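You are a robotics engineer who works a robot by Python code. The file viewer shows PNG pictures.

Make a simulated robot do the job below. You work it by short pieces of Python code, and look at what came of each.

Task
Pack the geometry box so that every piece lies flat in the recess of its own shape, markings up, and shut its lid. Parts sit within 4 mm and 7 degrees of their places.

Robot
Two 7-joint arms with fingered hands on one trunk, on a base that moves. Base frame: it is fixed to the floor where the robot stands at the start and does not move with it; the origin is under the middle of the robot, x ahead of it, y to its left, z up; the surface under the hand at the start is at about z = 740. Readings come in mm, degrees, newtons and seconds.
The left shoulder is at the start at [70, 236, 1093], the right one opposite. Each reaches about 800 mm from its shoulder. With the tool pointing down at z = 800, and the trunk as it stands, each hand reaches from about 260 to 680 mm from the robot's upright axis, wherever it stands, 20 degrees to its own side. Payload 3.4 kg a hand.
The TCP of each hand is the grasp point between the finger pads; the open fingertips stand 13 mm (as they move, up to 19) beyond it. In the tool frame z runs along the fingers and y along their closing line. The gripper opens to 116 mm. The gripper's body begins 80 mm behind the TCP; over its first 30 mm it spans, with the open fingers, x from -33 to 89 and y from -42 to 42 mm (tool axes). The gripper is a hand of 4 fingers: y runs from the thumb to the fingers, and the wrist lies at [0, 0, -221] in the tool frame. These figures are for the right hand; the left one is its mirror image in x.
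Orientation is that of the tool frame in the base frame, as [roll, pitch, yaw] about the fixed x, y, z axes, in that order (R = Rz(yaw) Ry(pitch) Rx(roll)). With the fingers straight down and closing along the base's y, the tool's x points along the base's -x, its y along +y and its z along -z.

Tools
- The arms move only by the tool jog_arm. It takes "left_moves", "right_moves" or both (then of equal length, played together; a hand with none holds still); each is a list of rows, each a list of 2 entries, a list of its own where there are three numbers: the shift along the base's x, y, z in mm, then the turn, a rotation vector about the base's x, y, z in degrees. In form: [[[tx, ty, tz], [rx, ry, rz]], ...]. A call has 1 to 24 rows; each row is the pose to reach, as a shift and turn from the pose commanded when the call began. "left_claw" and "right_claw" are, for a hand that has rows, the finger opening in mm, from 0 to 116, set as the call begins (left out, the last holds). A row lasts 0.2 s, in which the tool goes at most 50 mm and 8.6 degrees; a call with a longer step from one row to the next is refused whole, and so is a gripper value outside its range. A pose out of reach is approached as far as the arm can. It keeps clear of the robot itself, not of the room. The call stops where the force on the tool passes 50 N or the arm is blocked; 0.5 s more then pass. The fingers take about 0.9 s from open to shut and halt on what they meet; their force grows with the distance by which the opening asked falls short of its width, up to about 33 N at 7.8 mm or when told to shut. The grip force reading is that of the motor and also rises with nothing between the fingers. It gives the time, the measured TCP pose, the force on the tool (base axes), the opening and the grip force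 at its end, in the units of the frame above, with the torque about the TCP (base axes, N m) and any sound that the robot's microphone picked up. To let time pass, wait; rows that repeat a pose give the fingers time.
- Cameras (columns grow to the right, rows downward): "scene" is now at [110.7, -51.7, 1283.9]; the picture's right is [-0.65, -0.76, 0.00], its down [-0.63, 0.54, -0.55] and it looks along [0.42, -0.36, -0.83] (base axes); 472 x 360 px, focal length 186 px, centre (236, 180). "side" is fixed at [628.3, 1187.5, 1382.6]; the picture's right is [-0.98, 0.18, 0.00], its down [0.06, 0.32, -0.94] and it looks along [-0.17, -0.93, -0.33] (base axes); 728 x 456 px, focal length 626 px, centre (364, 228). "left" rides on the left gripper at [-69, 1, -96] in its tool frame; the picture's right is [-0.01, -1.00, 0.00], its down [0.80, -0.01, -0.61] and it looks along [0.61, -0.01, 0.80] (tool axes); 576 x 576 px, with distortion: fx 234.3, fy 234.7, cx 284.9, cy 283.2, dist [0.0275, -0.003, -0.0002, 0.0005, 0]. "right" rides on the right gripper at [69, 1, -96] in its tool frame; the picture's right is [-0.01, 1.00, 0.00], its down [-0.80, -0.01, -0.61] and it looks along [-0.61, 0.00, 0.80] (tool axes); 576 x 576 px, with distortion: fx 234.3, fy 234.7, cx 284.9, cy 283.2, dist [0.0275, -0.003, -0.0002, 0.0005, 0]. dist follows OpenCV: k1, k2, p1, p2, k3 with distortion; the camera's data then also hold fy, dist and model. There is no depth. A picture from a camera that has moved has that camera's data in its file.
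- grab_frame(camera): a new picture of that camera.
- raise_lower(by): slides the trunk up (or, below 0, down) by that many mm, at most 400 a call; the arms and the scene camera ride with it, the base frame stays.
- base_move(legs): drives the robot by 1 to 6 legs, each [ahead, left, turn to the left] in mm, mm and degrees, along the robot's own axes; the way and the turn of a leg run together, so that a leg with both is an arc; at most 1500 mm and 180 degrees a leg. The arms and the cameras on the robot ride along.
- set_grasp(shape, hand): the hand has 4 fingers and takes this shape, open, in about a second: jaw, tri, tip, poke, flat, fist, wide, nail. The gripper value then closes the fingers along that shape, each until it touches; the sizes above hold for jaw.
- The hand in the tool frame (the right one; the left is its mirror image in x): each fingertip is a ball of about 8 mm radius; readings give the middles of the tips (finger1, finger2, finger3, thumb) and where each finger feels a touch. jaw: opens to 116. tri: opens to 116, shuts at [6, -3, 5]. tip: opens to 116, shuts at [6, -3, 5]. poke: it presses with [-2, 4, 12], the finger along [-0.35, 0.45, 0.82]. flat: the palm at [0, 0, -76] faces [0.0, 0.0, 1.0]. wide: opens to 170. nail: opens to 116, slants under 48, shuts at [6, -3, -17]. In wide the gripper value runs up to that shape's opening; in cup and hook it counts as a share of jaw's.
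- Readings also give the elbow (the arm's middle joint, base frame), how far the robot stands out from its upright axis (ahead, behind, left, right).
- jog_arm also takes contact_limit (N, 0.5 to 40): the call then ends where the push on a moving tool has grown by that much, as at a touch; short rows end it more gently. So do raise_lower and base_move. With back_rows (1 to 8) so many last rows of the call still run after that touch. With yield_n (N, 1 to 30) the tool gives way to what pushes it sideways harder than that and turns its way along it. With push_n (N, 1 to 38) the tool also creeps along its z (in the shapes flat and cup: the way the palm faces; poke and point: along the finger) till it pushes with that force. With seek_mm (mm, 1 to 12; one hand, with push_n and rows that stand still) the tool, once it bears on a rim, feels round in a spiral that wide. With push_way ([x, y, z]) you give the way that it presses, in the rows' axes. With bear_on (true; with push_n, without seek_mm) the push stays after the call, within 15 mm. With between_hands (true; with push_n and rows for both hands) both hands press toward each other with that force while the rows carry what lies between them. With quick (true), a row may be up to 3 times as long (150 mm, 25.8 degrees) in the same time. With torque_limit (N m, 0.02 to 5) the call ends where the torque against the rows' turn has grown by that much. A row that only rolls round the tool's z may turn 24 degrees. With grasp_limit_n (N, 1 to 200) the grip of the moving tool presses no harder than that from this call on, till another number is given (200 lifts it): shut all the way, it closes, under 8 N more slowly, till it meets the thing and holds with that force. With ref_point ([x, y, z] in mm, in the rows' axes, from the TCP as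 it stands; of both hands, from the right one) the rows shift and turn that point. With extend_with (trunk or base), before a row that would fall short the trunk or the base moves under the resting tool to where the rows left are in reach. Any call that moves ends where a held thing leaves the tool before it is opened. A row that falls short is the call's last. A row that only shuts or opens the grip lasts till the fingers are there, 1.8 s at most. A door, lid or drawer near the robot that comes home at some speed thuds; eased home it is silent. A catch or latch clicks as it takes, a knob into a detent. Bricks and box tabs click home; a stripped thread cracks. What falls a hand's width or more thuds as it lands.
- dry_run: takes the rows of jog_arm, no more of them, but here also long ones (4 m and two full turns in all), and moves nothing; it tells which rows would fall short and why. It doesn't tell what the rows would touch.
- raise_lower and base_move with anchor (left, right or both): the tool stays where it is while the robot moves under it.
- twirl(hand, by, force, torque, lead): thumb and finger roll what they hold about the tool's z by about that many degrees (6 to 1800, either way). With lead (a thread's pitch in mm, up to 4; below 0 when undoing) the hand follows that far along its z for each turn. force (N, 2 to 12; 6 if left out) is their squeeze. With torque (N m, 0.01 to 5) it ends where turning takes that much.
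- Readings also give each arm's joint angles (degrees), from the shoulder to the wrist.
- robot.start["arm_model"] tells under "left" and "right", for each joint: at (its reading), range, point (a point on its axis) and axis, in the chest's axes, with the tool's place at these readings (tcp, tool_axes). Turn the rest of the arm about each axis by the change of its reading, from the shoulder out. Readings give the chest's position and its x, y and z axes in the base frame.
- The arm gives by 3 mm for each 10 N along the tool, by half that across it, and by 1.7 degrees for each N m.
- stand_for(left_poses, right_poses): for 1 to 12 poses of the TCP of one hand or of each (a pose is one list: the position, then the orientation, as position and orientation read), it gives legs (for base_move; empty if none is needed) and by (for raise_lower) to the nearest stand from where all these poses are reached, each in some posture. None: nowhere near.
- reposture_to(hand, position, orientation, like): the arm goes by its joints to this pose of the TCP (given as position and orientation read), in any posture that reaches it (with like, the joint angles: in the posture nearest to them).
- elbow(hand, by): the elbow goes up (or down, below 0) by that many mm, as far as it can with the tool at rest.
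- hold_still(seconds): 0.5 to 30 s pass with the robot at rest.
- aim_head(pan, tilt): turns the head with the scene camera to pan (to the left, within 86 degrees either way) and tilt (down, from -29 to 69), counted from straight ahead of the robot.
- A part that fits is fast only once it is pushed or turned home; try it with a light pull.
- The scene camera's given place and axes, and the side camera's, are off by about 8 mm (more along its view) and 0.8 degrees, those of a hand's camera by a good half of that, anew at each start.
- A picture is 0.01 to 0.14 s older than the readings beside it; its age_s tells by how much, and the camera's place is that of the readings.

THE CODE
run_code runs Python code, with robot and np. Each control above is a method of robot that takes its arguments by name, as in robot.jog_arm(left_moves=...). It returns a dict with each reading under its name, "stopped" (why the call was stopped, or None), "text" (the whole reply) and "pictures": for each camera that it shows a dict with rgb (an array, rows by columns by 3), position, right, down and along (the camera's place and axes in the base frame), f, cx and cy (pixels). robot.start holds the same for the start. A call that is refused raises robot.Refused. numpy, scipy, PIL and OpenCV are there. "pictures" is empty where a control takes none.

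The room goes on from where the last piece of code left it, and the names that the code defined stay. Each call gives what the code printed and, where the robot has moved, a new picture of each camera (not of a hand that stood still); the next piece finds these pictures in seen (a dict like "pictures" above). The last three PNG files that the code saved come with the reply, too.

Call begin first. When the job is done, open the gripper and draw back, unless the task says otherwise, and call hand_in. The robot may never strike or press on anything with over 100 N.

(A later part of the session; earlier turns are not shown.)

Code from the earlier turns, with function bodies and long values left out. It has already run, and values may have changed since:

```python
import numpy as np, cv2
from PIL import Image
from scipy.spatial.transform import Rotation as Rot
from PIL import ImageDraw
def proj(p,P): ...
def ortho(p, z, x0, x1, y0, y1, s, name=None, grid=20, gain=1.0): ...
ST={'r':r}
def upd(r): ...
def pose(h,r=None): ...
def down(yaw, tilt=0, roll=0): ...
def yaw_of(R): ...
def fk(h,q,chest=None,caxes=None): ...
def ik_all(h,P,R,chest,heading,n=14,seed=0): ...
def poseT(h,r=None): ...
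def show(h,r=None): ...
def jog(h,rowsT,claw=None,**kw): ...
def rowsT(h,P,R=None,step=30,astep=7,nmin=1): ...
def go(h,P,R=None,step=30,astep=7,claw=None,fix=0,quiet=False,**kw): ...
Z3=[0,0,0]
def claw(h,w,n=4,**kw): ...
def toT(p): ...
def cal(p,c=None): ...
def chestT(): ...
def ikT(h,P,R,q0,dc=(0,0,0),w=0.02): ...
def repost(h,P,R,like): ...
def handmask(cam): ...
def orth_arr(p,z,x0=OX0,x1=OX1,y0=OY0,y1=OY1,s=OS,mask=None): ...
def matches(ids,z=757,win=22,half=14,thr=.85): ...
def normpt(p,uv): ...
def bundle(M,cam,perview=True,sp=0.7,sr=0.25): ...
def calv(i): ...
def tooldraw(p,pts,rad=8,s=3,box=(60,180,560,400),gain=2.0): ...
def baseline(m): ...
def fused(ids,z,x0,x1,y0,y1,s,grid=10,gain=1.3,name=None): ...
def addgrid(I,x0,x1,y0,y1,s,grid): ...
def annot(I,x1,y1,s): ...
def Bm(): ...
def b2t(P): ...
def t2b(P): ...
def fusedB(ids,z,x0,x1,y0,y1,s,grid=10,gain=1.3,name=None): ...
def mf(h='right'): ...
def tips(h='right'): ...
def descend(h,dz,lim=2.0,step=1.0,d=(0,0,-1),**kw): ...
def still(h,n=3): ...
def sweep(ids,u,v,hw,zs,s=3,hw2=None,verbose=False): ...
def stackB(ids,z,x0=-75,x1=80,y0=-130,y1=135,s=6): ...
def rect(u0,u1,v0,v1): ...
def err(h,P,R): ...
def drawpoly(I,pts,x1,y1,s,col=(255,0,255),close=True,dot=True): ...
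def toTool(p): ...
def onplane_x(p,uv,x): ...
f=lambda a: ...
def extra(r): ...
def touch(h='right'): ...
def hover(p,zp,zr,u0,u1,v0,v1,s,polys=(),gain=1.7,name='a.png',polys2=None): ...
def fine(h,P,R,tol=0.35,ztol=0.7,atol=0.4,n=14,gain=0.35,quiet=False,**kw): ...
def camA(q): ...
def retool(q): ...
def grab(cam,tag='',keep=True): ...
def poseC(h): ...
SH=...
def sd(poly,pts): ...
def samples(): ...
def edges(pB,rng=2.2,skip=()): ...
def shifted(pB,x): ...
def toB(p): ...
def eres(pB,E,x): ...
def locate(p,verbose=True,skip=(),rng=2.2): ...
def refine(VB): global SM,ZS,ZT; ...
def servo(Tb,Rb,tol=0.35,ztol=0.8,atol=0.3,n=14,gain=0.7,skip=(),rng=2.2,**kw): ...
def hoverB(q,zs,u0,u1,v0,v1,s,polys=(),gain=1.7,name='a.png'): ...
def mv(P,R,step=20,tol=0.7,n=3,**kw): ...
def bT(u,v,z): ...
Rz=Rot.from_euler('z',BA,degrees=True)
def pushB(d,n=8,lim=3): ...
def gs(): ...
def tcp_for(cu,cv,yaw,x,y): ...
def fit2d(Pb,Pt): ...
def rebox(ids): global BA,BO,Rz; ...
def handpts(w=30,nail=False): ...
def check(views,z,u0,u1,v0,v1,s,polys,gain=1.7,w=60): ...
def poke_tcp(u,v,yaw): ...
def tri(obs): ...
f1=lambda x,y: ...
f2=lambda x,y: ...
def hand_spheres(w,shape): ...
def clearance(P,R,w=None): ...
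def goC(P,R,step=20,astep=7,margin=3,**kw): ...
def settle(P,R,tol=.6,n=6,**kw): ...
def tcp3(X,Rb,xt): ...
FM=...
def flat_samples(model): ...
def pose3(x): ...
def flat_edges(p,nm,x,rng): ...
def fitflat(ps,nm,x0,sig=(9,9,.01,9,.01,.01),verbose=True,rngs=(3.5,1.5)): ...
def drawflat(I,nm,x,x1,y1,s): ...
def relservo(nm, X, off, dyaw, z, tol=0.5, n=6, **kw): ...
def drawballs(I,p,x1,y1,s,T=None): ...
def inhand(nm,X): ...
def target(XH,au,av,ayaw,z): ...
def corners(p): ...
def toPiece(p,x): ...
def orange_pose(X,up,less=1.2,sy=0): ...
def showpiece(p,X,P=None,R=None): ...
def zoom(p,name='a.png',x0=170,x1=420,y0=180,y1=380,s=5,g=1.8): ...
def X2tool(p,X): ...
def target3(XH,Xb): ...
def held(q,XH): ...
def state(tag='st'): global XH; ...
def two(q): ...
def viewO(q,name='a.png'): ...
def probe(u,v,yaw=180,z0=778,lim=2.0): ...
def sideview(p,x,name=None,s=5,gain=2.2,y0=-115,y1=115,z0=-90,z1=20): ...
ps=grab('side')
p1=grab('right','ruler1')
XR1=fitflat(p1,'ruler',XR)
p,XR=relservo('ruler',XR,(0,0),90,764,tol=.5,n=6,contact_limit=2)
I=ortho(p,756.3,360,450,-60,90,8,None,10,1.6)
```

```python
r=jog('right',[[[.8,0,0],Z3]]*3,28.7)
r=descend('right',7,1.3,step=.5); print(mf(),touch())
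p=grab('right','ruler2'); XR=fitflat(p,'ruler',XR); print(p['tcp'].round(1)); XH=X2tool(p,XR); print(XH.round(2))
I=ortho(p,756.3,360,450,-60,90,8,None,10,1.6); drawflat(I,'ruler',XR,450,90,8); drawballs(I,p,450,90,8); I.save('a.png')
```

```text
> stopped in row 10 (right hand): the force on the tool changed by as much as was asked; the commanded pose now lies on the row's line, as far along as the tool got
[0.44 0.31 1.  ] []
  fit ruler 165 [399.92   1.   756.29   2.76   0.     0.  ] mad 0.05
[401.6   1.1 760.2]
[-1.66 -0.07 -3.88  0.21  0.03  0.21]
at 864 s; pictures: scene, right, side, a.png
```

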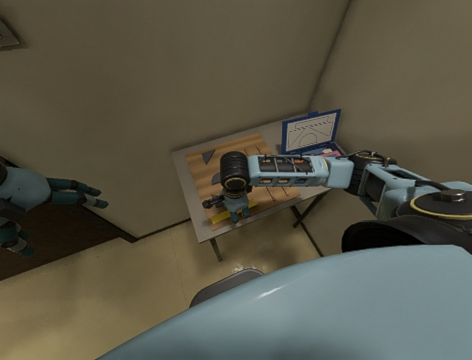

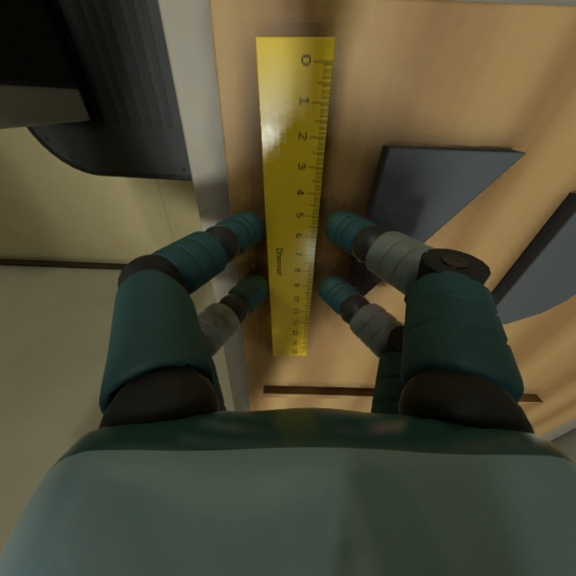

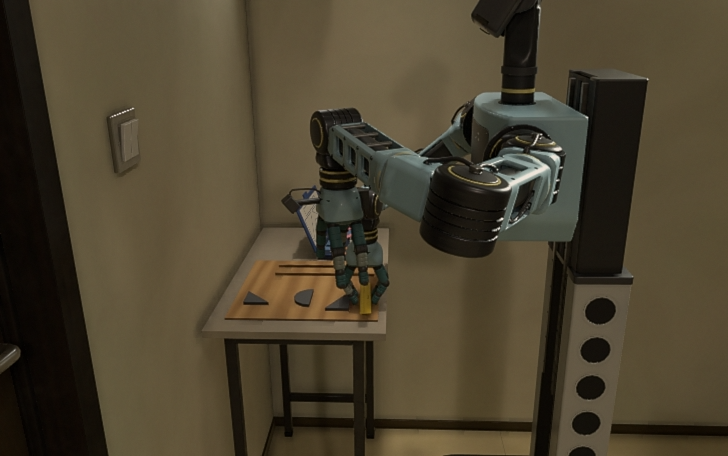

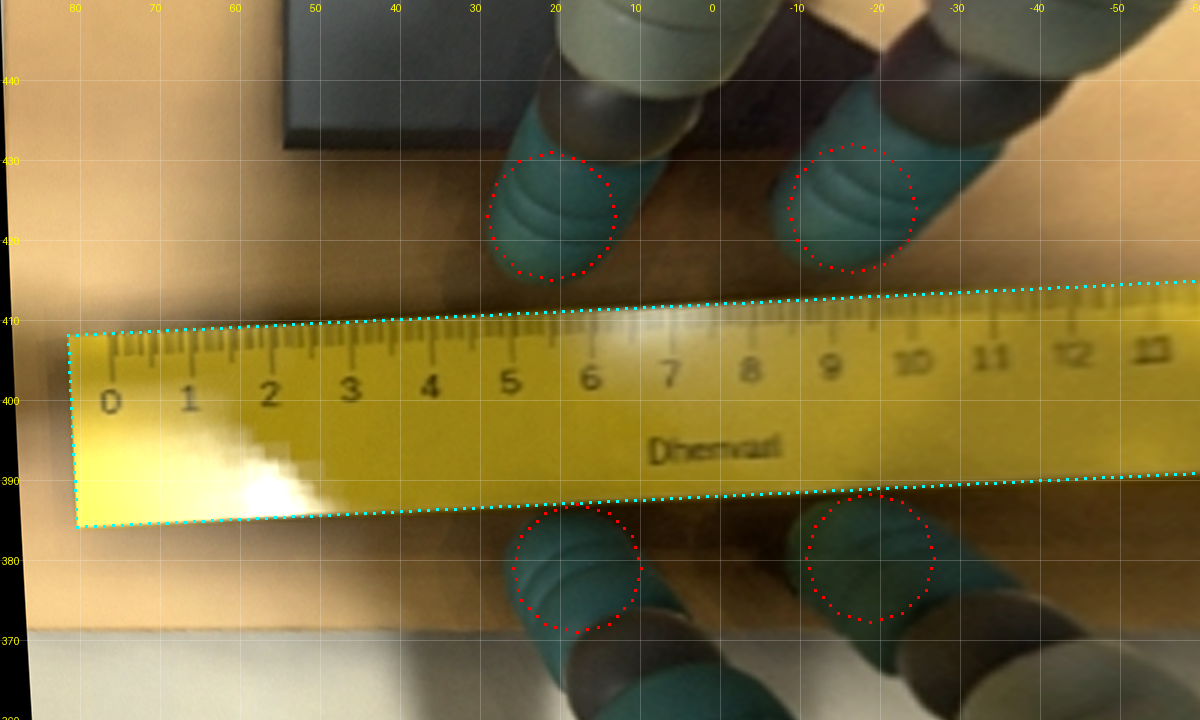

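```python
r=jog('right',[[[-.9,0,-.3],Z3]]*4,None); print(mf(),touch())
p=grab('right','ruler2'); XR=fitflat(p,'ruler',XR); XH=X2tool(p,XR); print(p['tcp'].round(1),XH.round(2))
r=claw('right',20,6,grasp_limit_n=6); print(r['right_gripper_width'],r['right_gripper_force'],mf(),touch(),tips().tolist())
r=jog('right',[[[0,0,1.5*(i+1)],Z3] for i in range(4)],None); print(r['stopped'],r['right_gripper_width'],r['right_gripper_force'],mf(),touch())
XH=np.array([0,0,-3.7,0,0,0])
for k in range(2):
    p=grab('right','inhand'); print('t',ST['r']['time'],end=''); XH=fitflat(toTool(p),'ruler',XH,sig=(9,9,3,9,2,2))
    if k<1: r=upd(robot.hold_still(seconds=5)); print(r['right_gripper_width'],r['right_gripper_force'],touch())
```

```text
[-0.22 -0.18 -0.08] []
  fit ruler 164 [399.83   1.43 756.29   2.78   0.01   0.  ] mad 0.05
[400.8   1.2 760.3] [-0.93  0.32 -3.97  0.22  0.09  0.17]
23.7 6.3 [ 0.02 -0.01 -0.06] ['right_touch: [[19.5, 11.1, 3.4], [-20.3, 10.9, 4.1], [-19.6, -12.2, 4.4], [17.9, -12.8, 3.5]]'] [[18.8, 16.3, 4.0], [-19.0, 16.5, 3.8], [-19.5, -18.7, 4.2], [18.6, -18.7, 3.8]]
None 23.7 5.4 [-0.26  0.25 -0.4 ] ['right_touch: [[19.5, 11.4, 4.4], [-18.9, 11.6, 4.5], [-19.7, -12.2, 4.5], [17.5, -12.5, 3.9]]']
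t 867.8  fit ruler 152 [-0.59  0.49 -4.    0.18 -0.22  0.1 ] mad 0.05
23.7 6.1 ['right_touch: [[19.2, 10.9, 4.3], [-18.7, 11.6, 3.9], [-19.0, -12.1, 4.2], [18.2, -13.2, 4.1]]']
t 872.8  fit ruler 144 [-0.58  0.49 -4.06  0.18 -0.21  0.73] mad 0.06
at 873 s; pictures: scene, right, side
```

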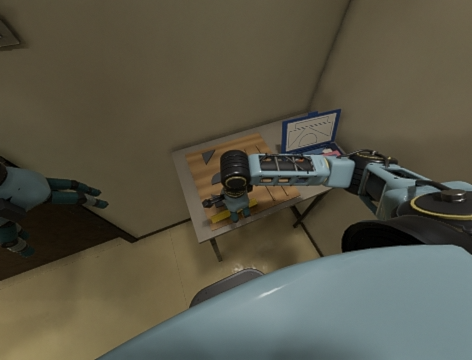

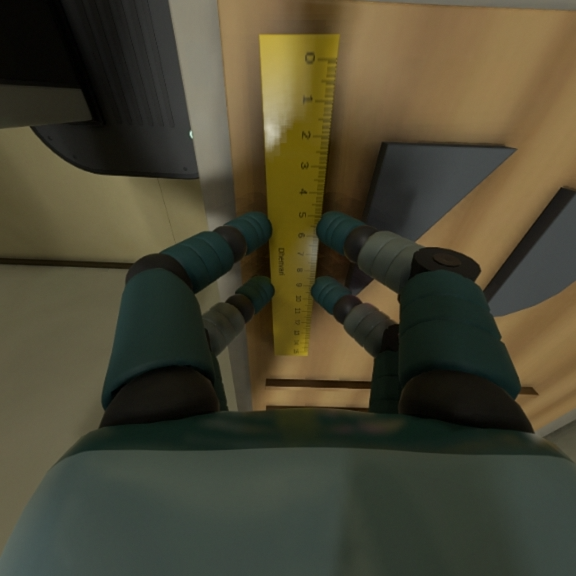

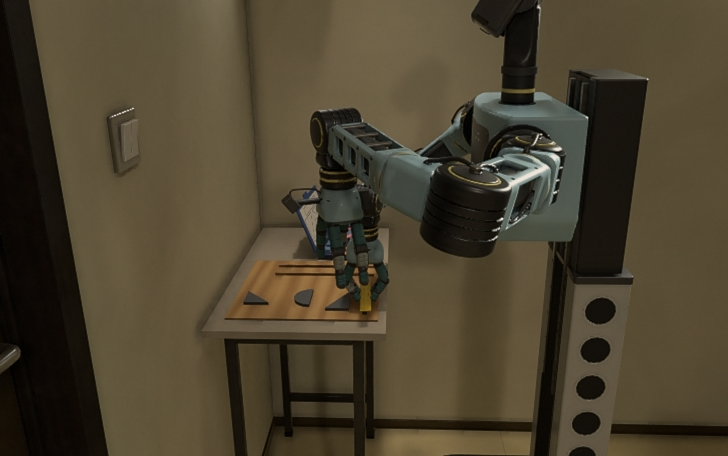

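```python
r=jog('right',[[[0,0,8*(i+1)],Z3] for i in range(4)],None)
r=mv([420,-200,805],down(88),step=22,n=0)
Tb,Rb=target3(XH,[30,3.9,800,0,0,-10]); print(Tb.round(1),Rb.apply([0,0,-1]).round(2),clearance(bT(*Tb),Rz*Rb))
r=mv(bT(*Tb),Rz*Rb,step=20,n=0)
def stateR(tag='st'):
    global XH
    p=grab('right',tag); XH=fitflat(toTool(p),'ruler',XH,sig=(9,9,3,9,2,2)); q=locate(p); print('  tcp',q['tcp'].round(1),'piece',held(q,XH).round(1),'w',ST['r']['right_gripper_width'],ST['r']['right_gripper_force'],'clear %.1f'%clearance(p['tcp'],p['R'])[0]); return p,q
p,q=stateR()
Tb,Rb=target3(XH,[36,3.9,777,0,0,-10])
r=mv(bT(*Tb),Rz*Rb,step=6,n=1,contact_limit=3)
p,q=stateR()
Image.fromarray(np.clip(p['rgb'][:420].astype(float)*1.8,0,255).astype(np.uint8)).resize((1440,1050),Image.BICUBIC).save('b.png')
I=ortho(q,756.4,-70,80,-125,130,5,None,10,2.0); drawpoly(I,SH['ruler'],80,130,5); drawpoly(I,SH['orange'],80,130,5); drawpoly(I,SH['prot'],80,130,5); I.save('a.png')
```

```text
at [ 419.  -203.   803.7] yaw 87.8 F [-0.27 -0.17  0.3 ] w 23.4 q [ 33  80 -52 124  72 -80  46] ev -388 ['right_touch: [[18.1, 11.7, 3.4], [-18.9, 12.5, 4.1], [-18.5, -12.7, 4.4], [19.2, -12.2, 3.3]]']
[ 29.8   3.4 804.1] [-0.19 -0.    0.98] (np.float64(27.86032582030292), np.float64(103.03833917598962), np.float64(202.68375329255093))
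at [ 492.  -368.2  804.4] yaw 84.8 F [ 0.34 -0.12  0.  ] w 23.4 q [ 30  88 -49  99  82 -61  18] ev -393 ['right_touch: [[17.6, 12.3, 3.7], [-19.0, 12.0, 4.8], [-17.8, -12.5, 3.3], [18.9, -11.6, 3.9]]']
  fit ruler 147 [-0.01 -0.49 -4.36  0.76  0.23  1.71] mad 0.11
few edges 8
  tcp [ 31.    7.3 804.4] piece [ 31.8   6.8 800.1   0.8   0.8  -9.2] w 23.4 6.0 clear 26.9
at [ 495.6 -371.7  780.8] yaw 84.1 F [ 0.41 -0.   -0.3 ] w 23.4 q [ 29  86 -51  97  79 -58  19] ev -394 ['right_touch: [[17.7, 11.7, 4.6], [-18.4, 11.9, 4.2], [-17.9, -11.6, 4.2], [18.7, -11.7, 4.0]]']
  fit ruler 145 [ 0.02 -0.67 -4.32  0.81  0.47  3.83] mad 0.10
  locate n 43 shift [-1.27  0.39 -0.16 -0.14] mad 0.05
  tcp [ 33.5   4.4 780.6] piece [ 34.3   3.7 776.4   0.1   0.1  -7.8] w 23.4 6.3 clear 14.0
at 881 s; pictures: scene, right, side, b.png, a.png
```

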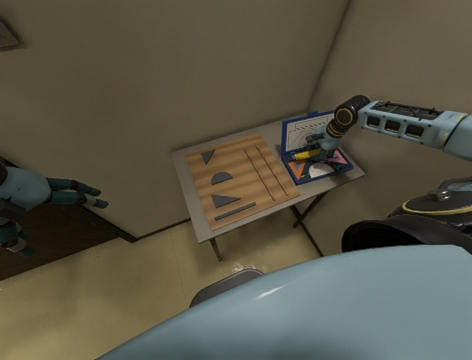

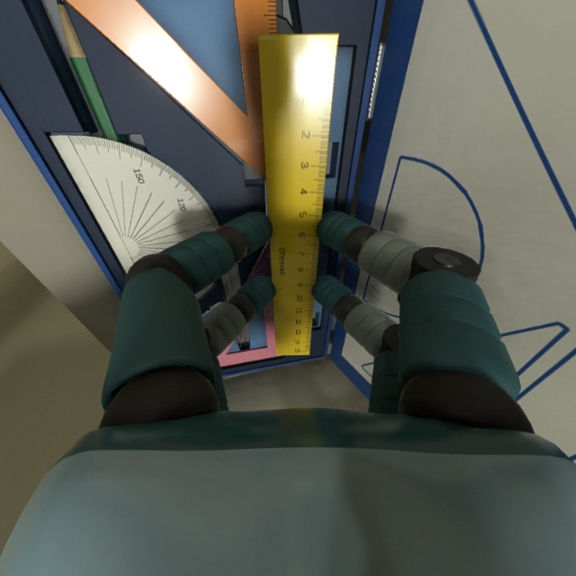

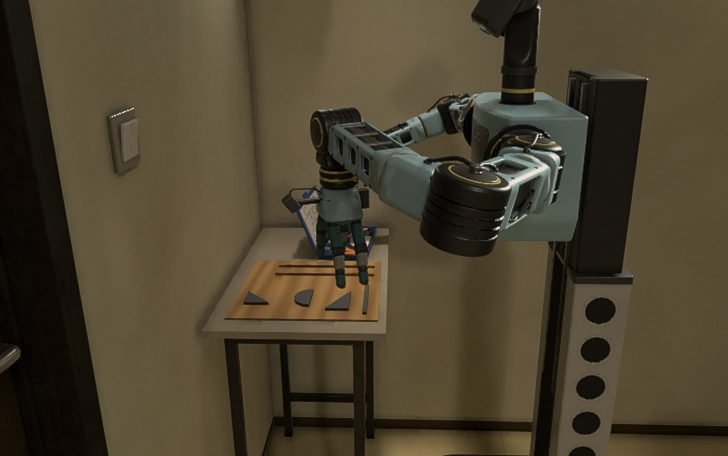

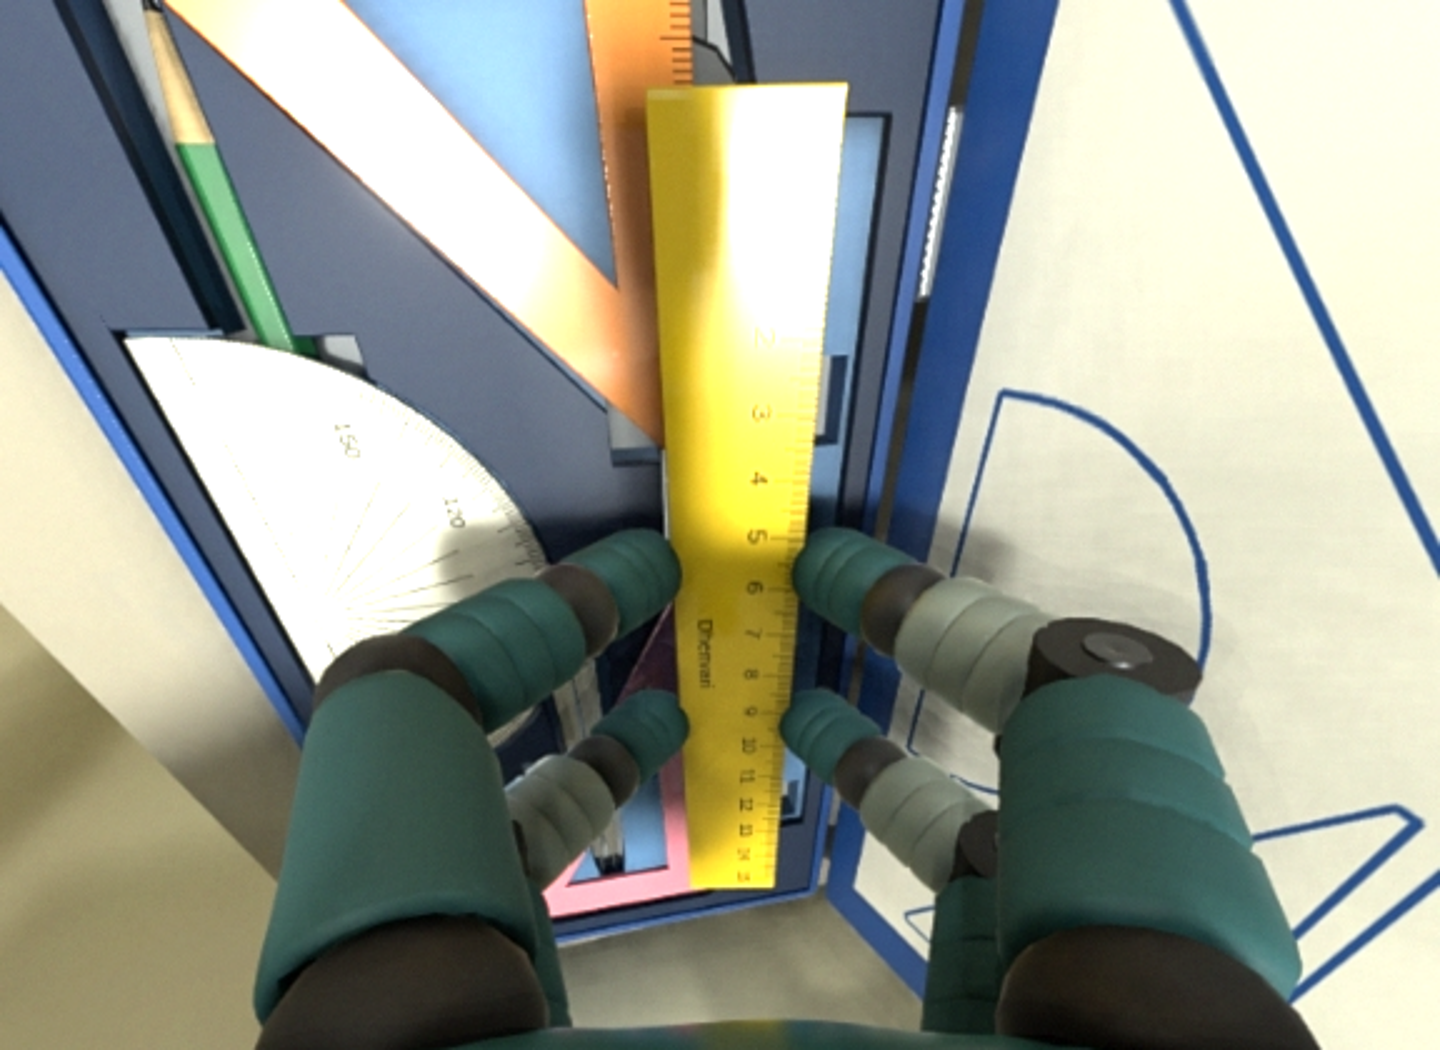

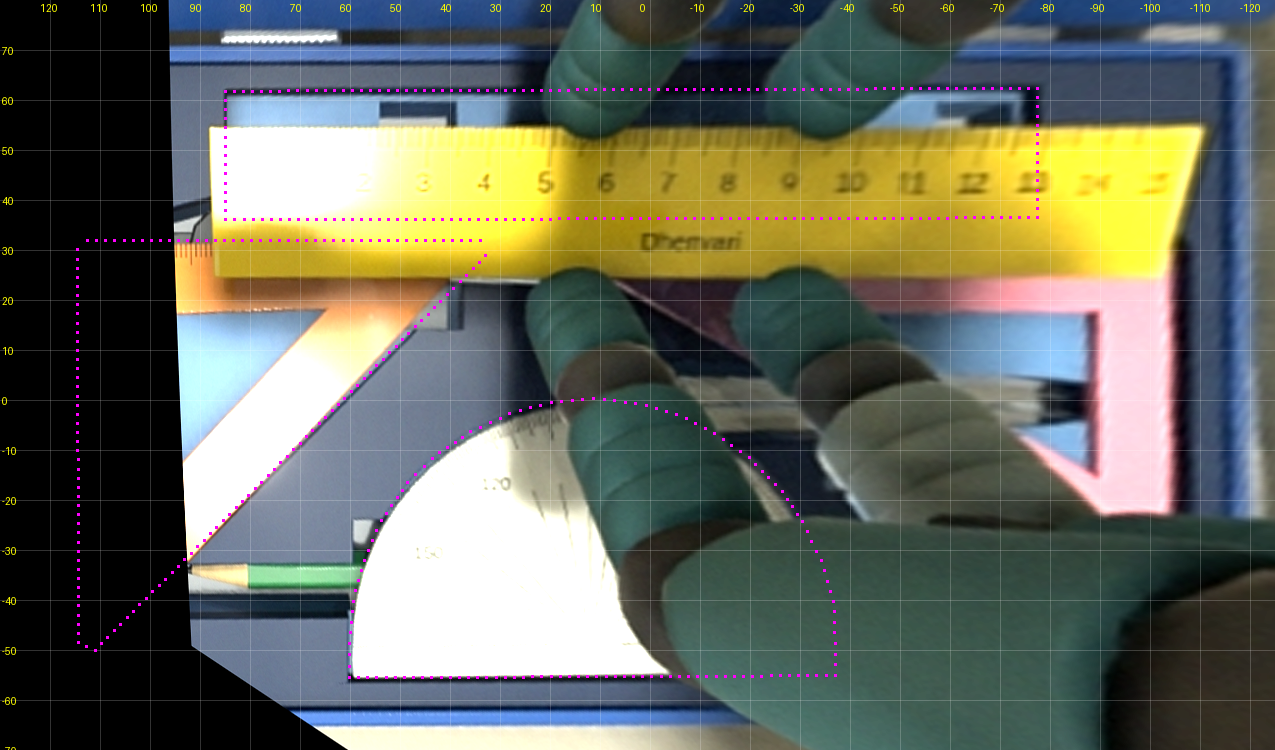

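```python
XH=np.array([-0.58,0.49,-4.05,0.18,-0.2,0.5])
Tb,Rb=target3(XH,[41.7,3.9,771.5,0,0,-10]); print(Tb.round(1),np.round(clearance(bT(*Tb),Rz*Rb,30),1))
q=servo(Tb+[-2.5,0,1.5],Rb,tol=.8,ztol=1,atol=.4,n=4,gain=.6,contact_limit=2)
q=servo(Tb,Rb,tol=.4,ztol=.7,atol=.25,n=10,gain=.6,contact_limit=2)
print(q['tcp'].round(1),held(q,XH).round(2),mf())
I=ortho(q,756.4,-20,80,-125,130,5,None,10,2.0); drawpoly(I,SH['ruler'],80,130,5); drawpoly(I,SH['orange'],80,130,5); drawpoly(I,SH['prot'],80,130,5)
J=ortho(q,771.5,-20,80,-125,130,5,None,10,1.2); drawpoly(J,SH['ruler'],80,130,5); drawflat(J,'ruler',held(q,XH),80,130,5)
Image.fromarray(np.vstack([np.array(I),np.array(J)])).save('a.png')
```

```text
[ 41.5   3.4 775.6] [  3.2 101.9 189.2]
few edges 3
  servo 3 [[5.6, -1.0, -3.6, 0.7], [2.5, -0.7, -1.2, 0.2], [-0.6, 0.5, 1.0, 0.2]] shift [0.]
few edges 3
few edges 8
few edges 5
few edges 4
few edges 2
few edges 4
few edges 4
few edges 3
few edges 6
few edges 3
  servo 10 [[-0.4, -1.2, 0.1, 0.1], [0.5, 1.3, 0.4, 0.2], [0.3, 0.6, 0.2, 0.2], [-0.5, -0.3, -0.1, -0.3], [0.5, 1.4, 0.7, 0.1]] shift [0.]
[ 41.    2.  774.8] [ 41.17   2.53 770.76  -0.11  -0.14 -10.1 ] [ 0.11 -0.38  0.08]
at 890 s; pictures: scene, right, side, a.png
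```

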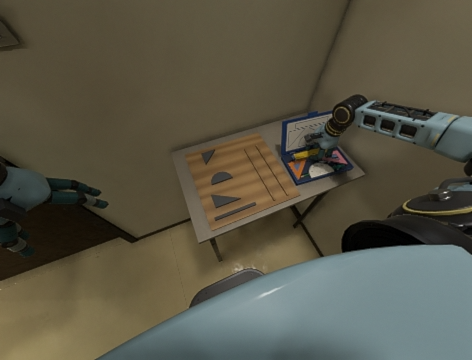

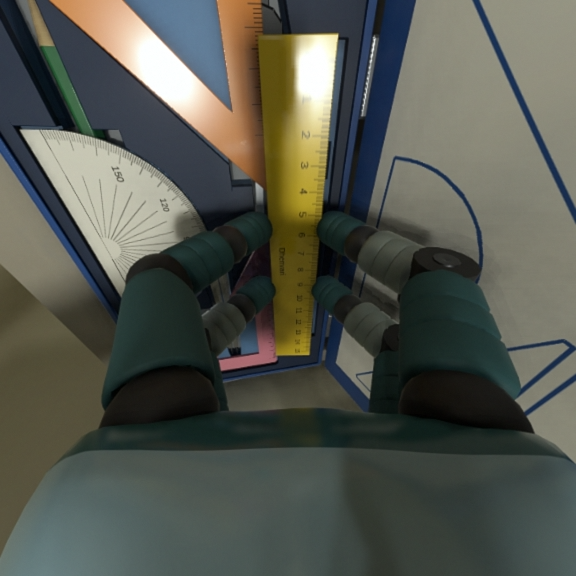

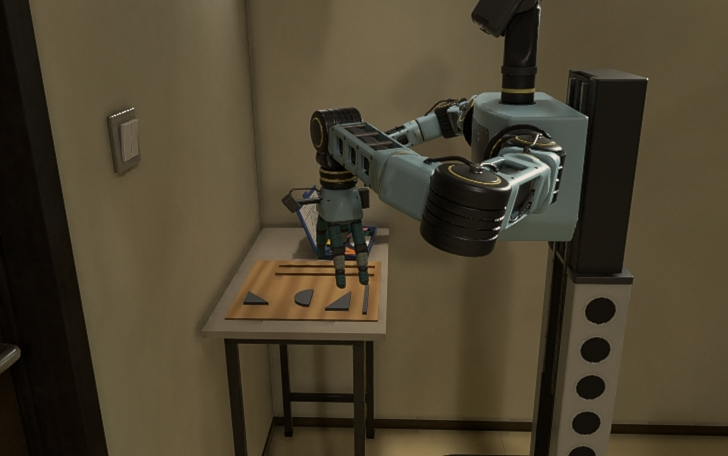

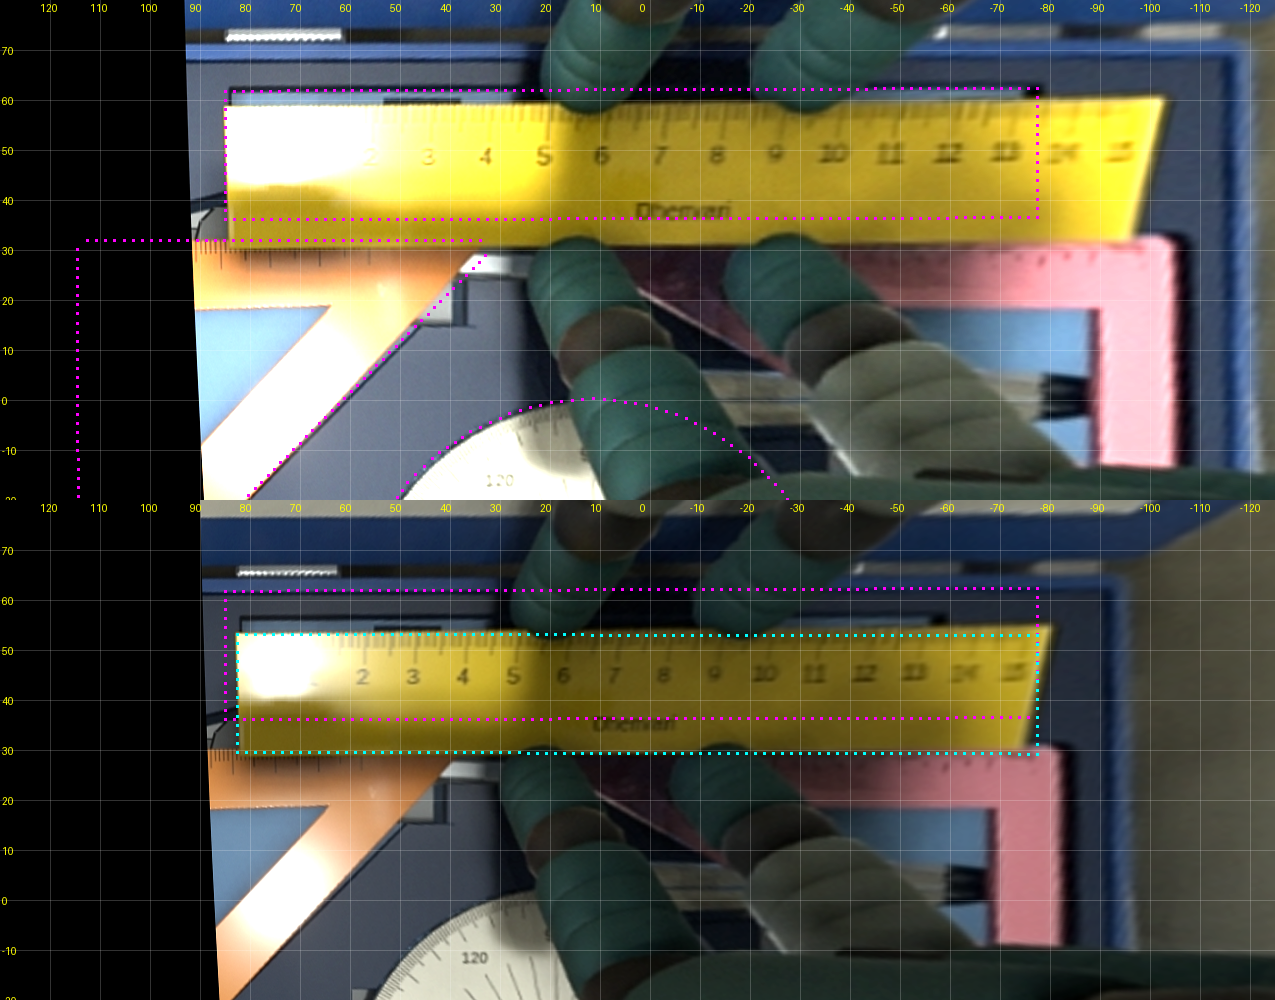

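```python
r=claw('right',30.5,5); print(r['stopped'],r['right_gripper_width'],mf(),touch(),[l for l in r['text'].split('\n') if 'sound' in l.lower()])
p=grab('right','ru_rel'); q=toB(p)
r=jog('right',[[Rz.apply([-2.5*(i+1),0,5*(i+1)]),Z3] for i in range(5)],None); print(r['stopped'],touch())
r=mv(bT(0,4,815),Rz*down(90),step=12,n=0)
r=mv(bT(10,4,815),Rz*down(180),step=12,n=0,claw=110)
p2=grab('right','after'); q2=locate(p2)
out=[]
for qq in (q,q2):
    I=ortho(qq,756.4,0,80,-125,130,5,None,10,1.6); drawpoly(I,SH['ruler'],80,130,5); out.append(np.array(I))
Image.fromarray(np.vstack(out)).save('a.png')
```

```text
None 31.7 [ 0.16 -0.16 -0.15] [] []
None []
at [ 463.2 -368.4  816.1] yaw 85.0 F [-0.03 -0.32  0.3 ] w 31.9 q [ 32  86 -47  97  85 -76  15] ev -392 []
at [ 468.4 -368.7  816. ] yaw 174.7 F [ 0.53 -0.08  0.  ] w 109.7 q [ 32  85 -46  96  84 -76 -75] ev -393 []
  locate n 80 shift [-0.05  0.67 -0.72 -0.16] mad 0.07
at 898 s; pictures: scene, right, side, a.png
```

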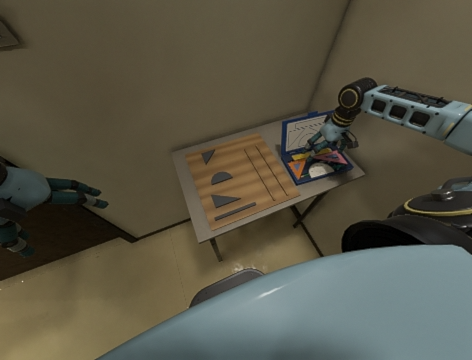

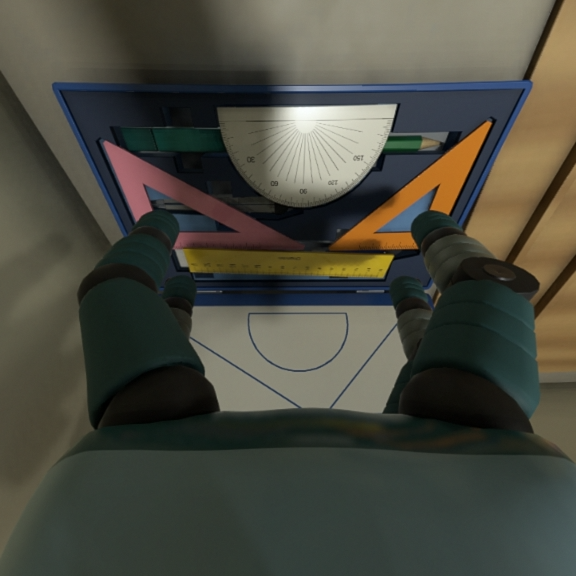

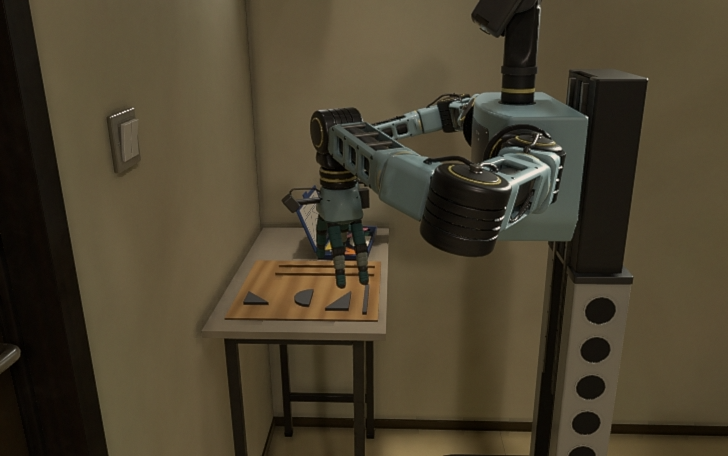

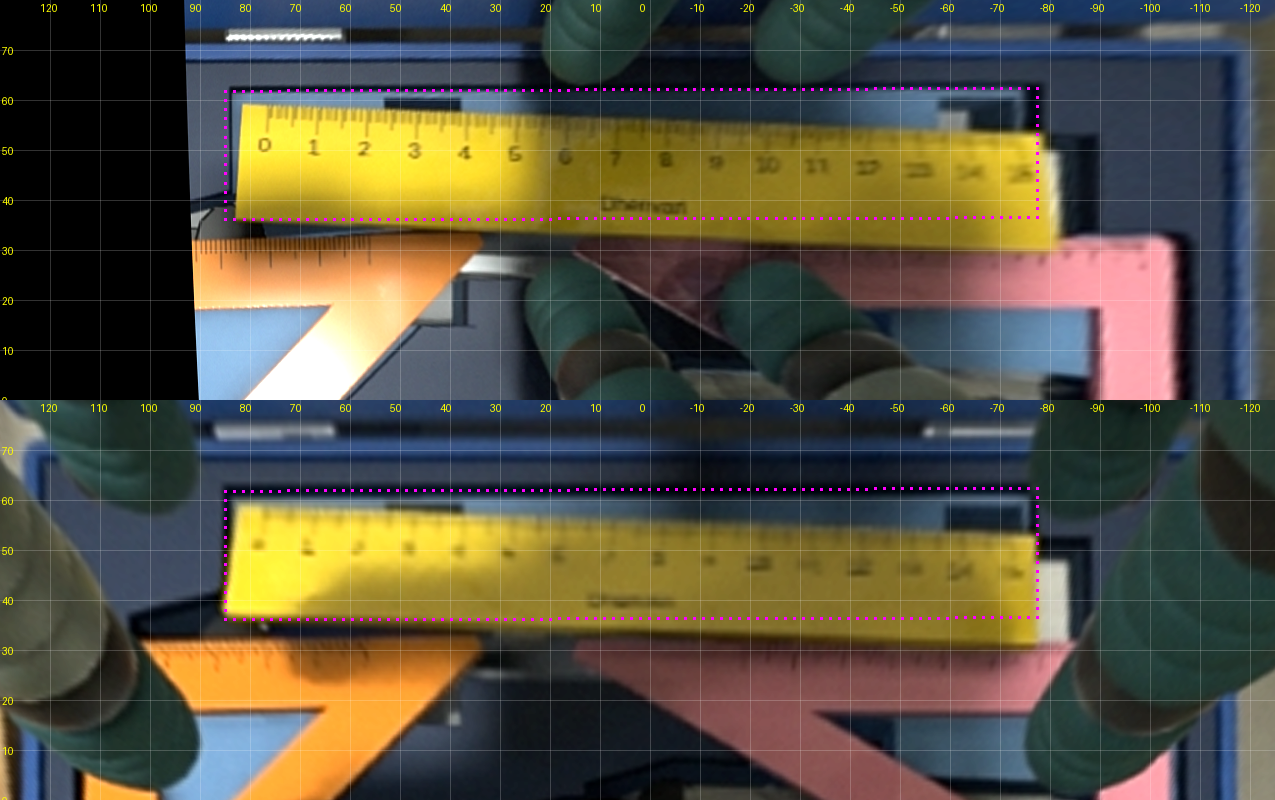

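```python
Q=[]
for P in [(30,-77,792),(30,84,792)]:
    r=mv(bT(*P),Rz*down(180),step=15,n=1,claw=64)
    Q.append(locate(grab('right','after')))
out=[]
for qq,vc in zip(Q,(-77,84)):
    I=ortho(qq,756.4,20,75,vc-30,vc+30,12,None,5,1.9); drawpoly(I,SH['ruler'],75,vc+30,12); out.append(np.array(I))
Image.fromarray(np.hstack(out[::-1])).save('a.png')
XRb=fitflat(Q+[q2],'ruler',[44.5,2.8,757,-2.2,0,8],sig=(4,4,3,4,2,8))
o,R=pose3(XRb); print((o+R.apply(np.c_[FM['ruler'][0],np.zeros(4)])).round(1))
```

```text
at [ 483.5 -451.9  792.1] yaw 174.6 F [-0.75  0.04 -0.42] w 64.4 q [ 39  78 -50  73  84 -76 -92] ev -384 []
  locate n 69 shift [-0.47  0.07 -0.53  0.08] mad 0.05
at [ 498.8 -291.4  793.2] yaw 174.7 F [ 0.32 -0.28  0.09] w 64.4 q [ 39  73 -51  98  75 -81 -63] ev -376 []
  locate n 25 shift [-1.86 -0.34  0.17 -0.03] mad 0.06
  fit ruler 425 [ 43.62   3.89 757.6   -2.43   0.02  13.3 ] mad 0.17
[[ 28.7 -75.5 761.1]
 [ 52.  -76.5 755.6]
 [ 58.6  83.3 754.1]
 [ 35.3  84.3 759.6]]
at 903 s; pictures: scene, right, side, a.png
```

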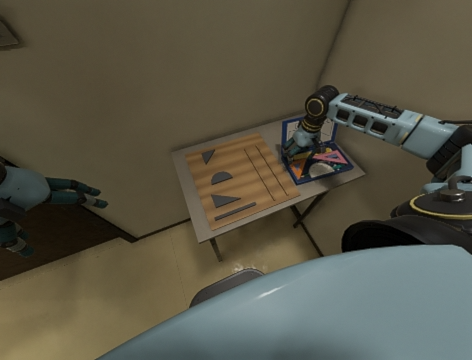

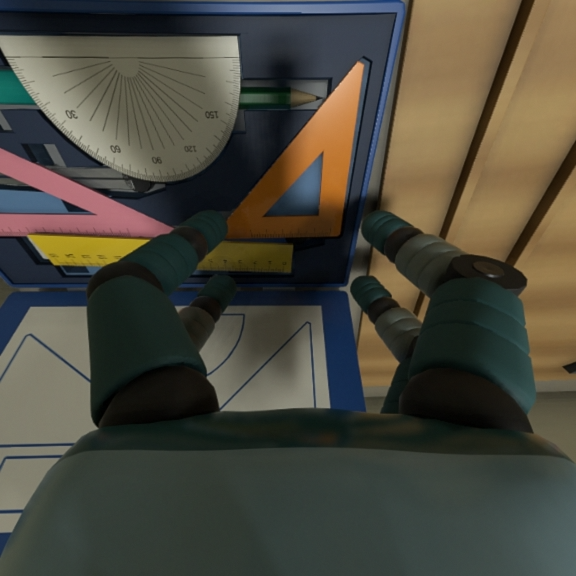

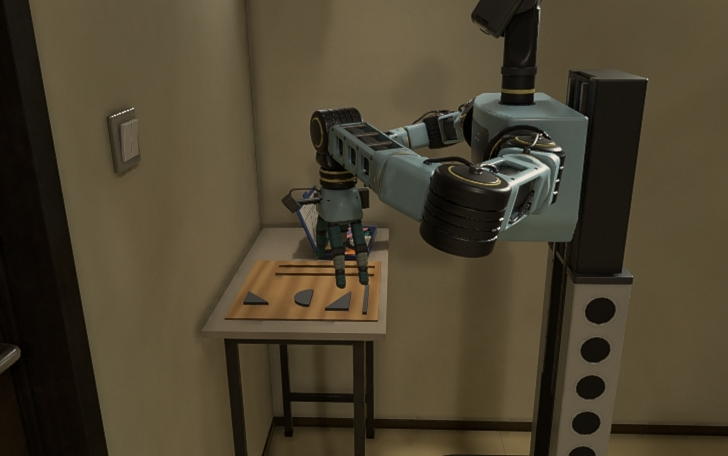

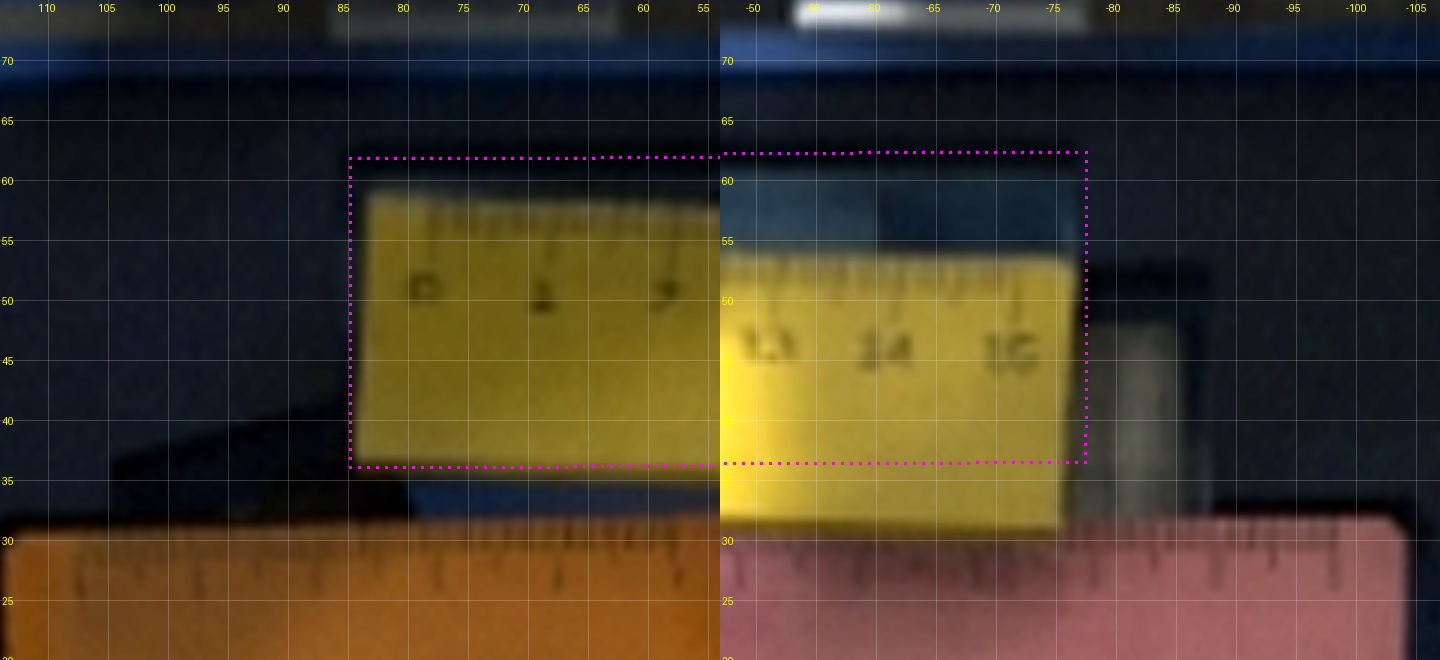

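```python
r=mv(bT(0,4,790),Rz*down(180),step=15,n=1,claw=64)
q=servo([0,4,777],down(180),tol=.8,ztol=1,atol=.4,n=5,contact_limit=2)
r=descend('right',8,1.5,step=.5); print(mf(),touch())
q=locate(grab('right','rp')); print(q['tcp'].round(1),yaw_of(q['R']),q['R'].apply([0,0,1]).round(3),tips().tolist())
def viewR(q):
    I=ortho(q,756.4,-30,80,-110,120,6,None,10,1.9); drawpoly(I,SH['ruler'],80,120,6); drawballs(I,q,80,120,6); I.save('a.png')
viewR(q)
```

```text
at [ 460.8 -369.5  790.9] yaw 174.6 F [-0.41  0.33  0.18] w 64.4 q [ 32  85 -51  95  84 -72 -74] ev -389 []
few edges 9
few edges 7
  servo 5 [[-0.0, 0.9, -13.9, 0.1], [0.2, -0.1, -3.4, 0.0], [-0.2, 0.5, -2.9, 0.1], [0.2, 0.1, 1.4, 0.2], [0.2, -1.0, -0.2, 0.2]] shift [-1.09  0.43  0.84 -0.13]
  > stopped in row 16 (right hand): the force on the tool changed by as much as was asked; the commanded pose now lies on the row's line, as far along as the tool got
[-0.21  0.88 -0.9 ] []
  locate n 54 shift [-0.04 -0.71  0.01 -0.2 ] mad 0.05
[ -0.1   2.9 769.4] 179.65573962938387 [-0.  0. -1.] [[18.5, 39.1, 5.4], [-18.9, 39.8, 5.4], [-18.8, -39.8, 5.0], [17.9, -40.9, 5.3]]
at 914 s; pictures: scene, right, side, a.png
```

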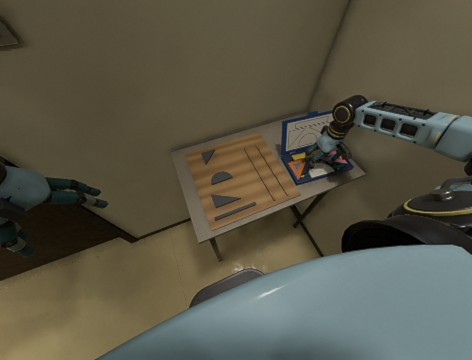

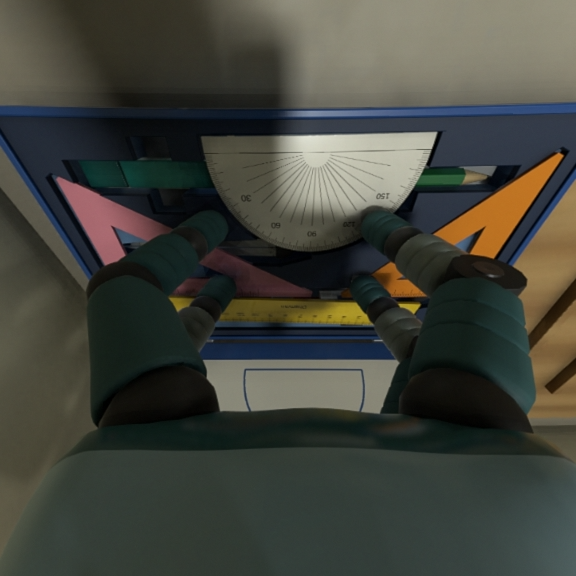

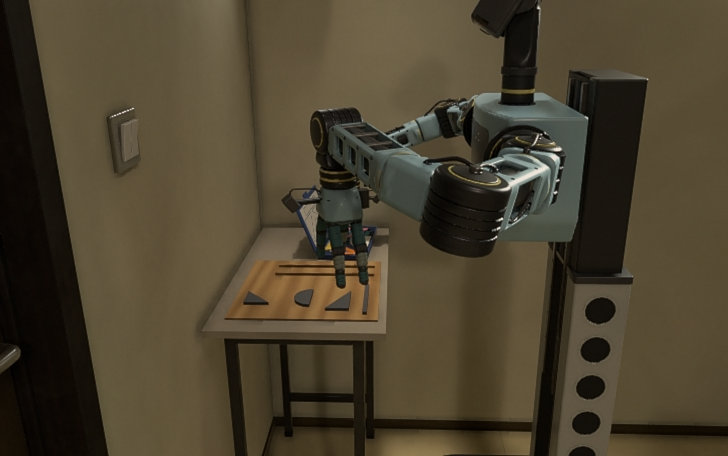

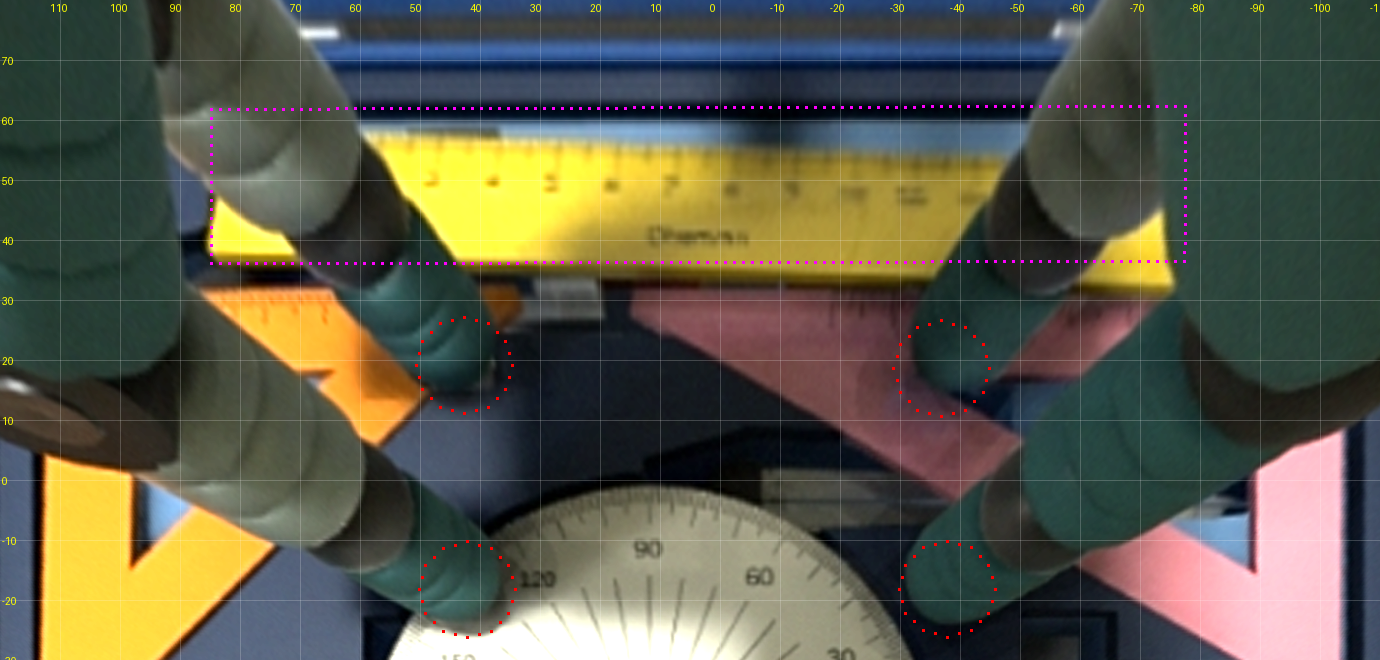

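```python
r=jog('right',[[Rz.apply([0,.6,2.0]),Z3]]*4,None)
q=locate(grab('right','rp'),False); print(q['tcp'].round(1))
X=XRb.copy()
for dd in (7,3,2.5):
    r=pushB([dd,0,0],8,2.0)
    q=locate(grab('right','rp'),False); print(q['tcp'].round(1),q.get('shift',np.zeros(1)).round(1)); X[0]+=dd*.3; X=fitflat(q,'ruler',X,sig=(4,1,.3,4,.3,1))
    if r['stopped']: break
viewR(q)
```

```text
[ -0.5   2.9 771.9]
push F [ 0.26 -0.66 -0.6 ] []
[  6.4   4.6 772.8] [ 0.1 -0.2  0.9  0. ]
  fit ruler 128 [ 43.5    4.85 757.37  -1.91   0.49  14.3 ] mad 0.15
push F [ 0.15  0.24 -0.4 ] []
few edges 10
[ 10.    5.1 771.6] [0.]
  fit ruler 122 [ 46.62   4.84 756.24  -0.9    0.69  13.85] mad 0.18
push F [-0.1  -0.44 -0.5 ] []
few edges 12
[ 11.3   3.8 771.8] [0.]
  fit ruler 117 [ 46.01   2.95 756.15   0.49   0.63  15.64] mad 0.12
at 920 s; pictures: scene, right, side, a.png
```

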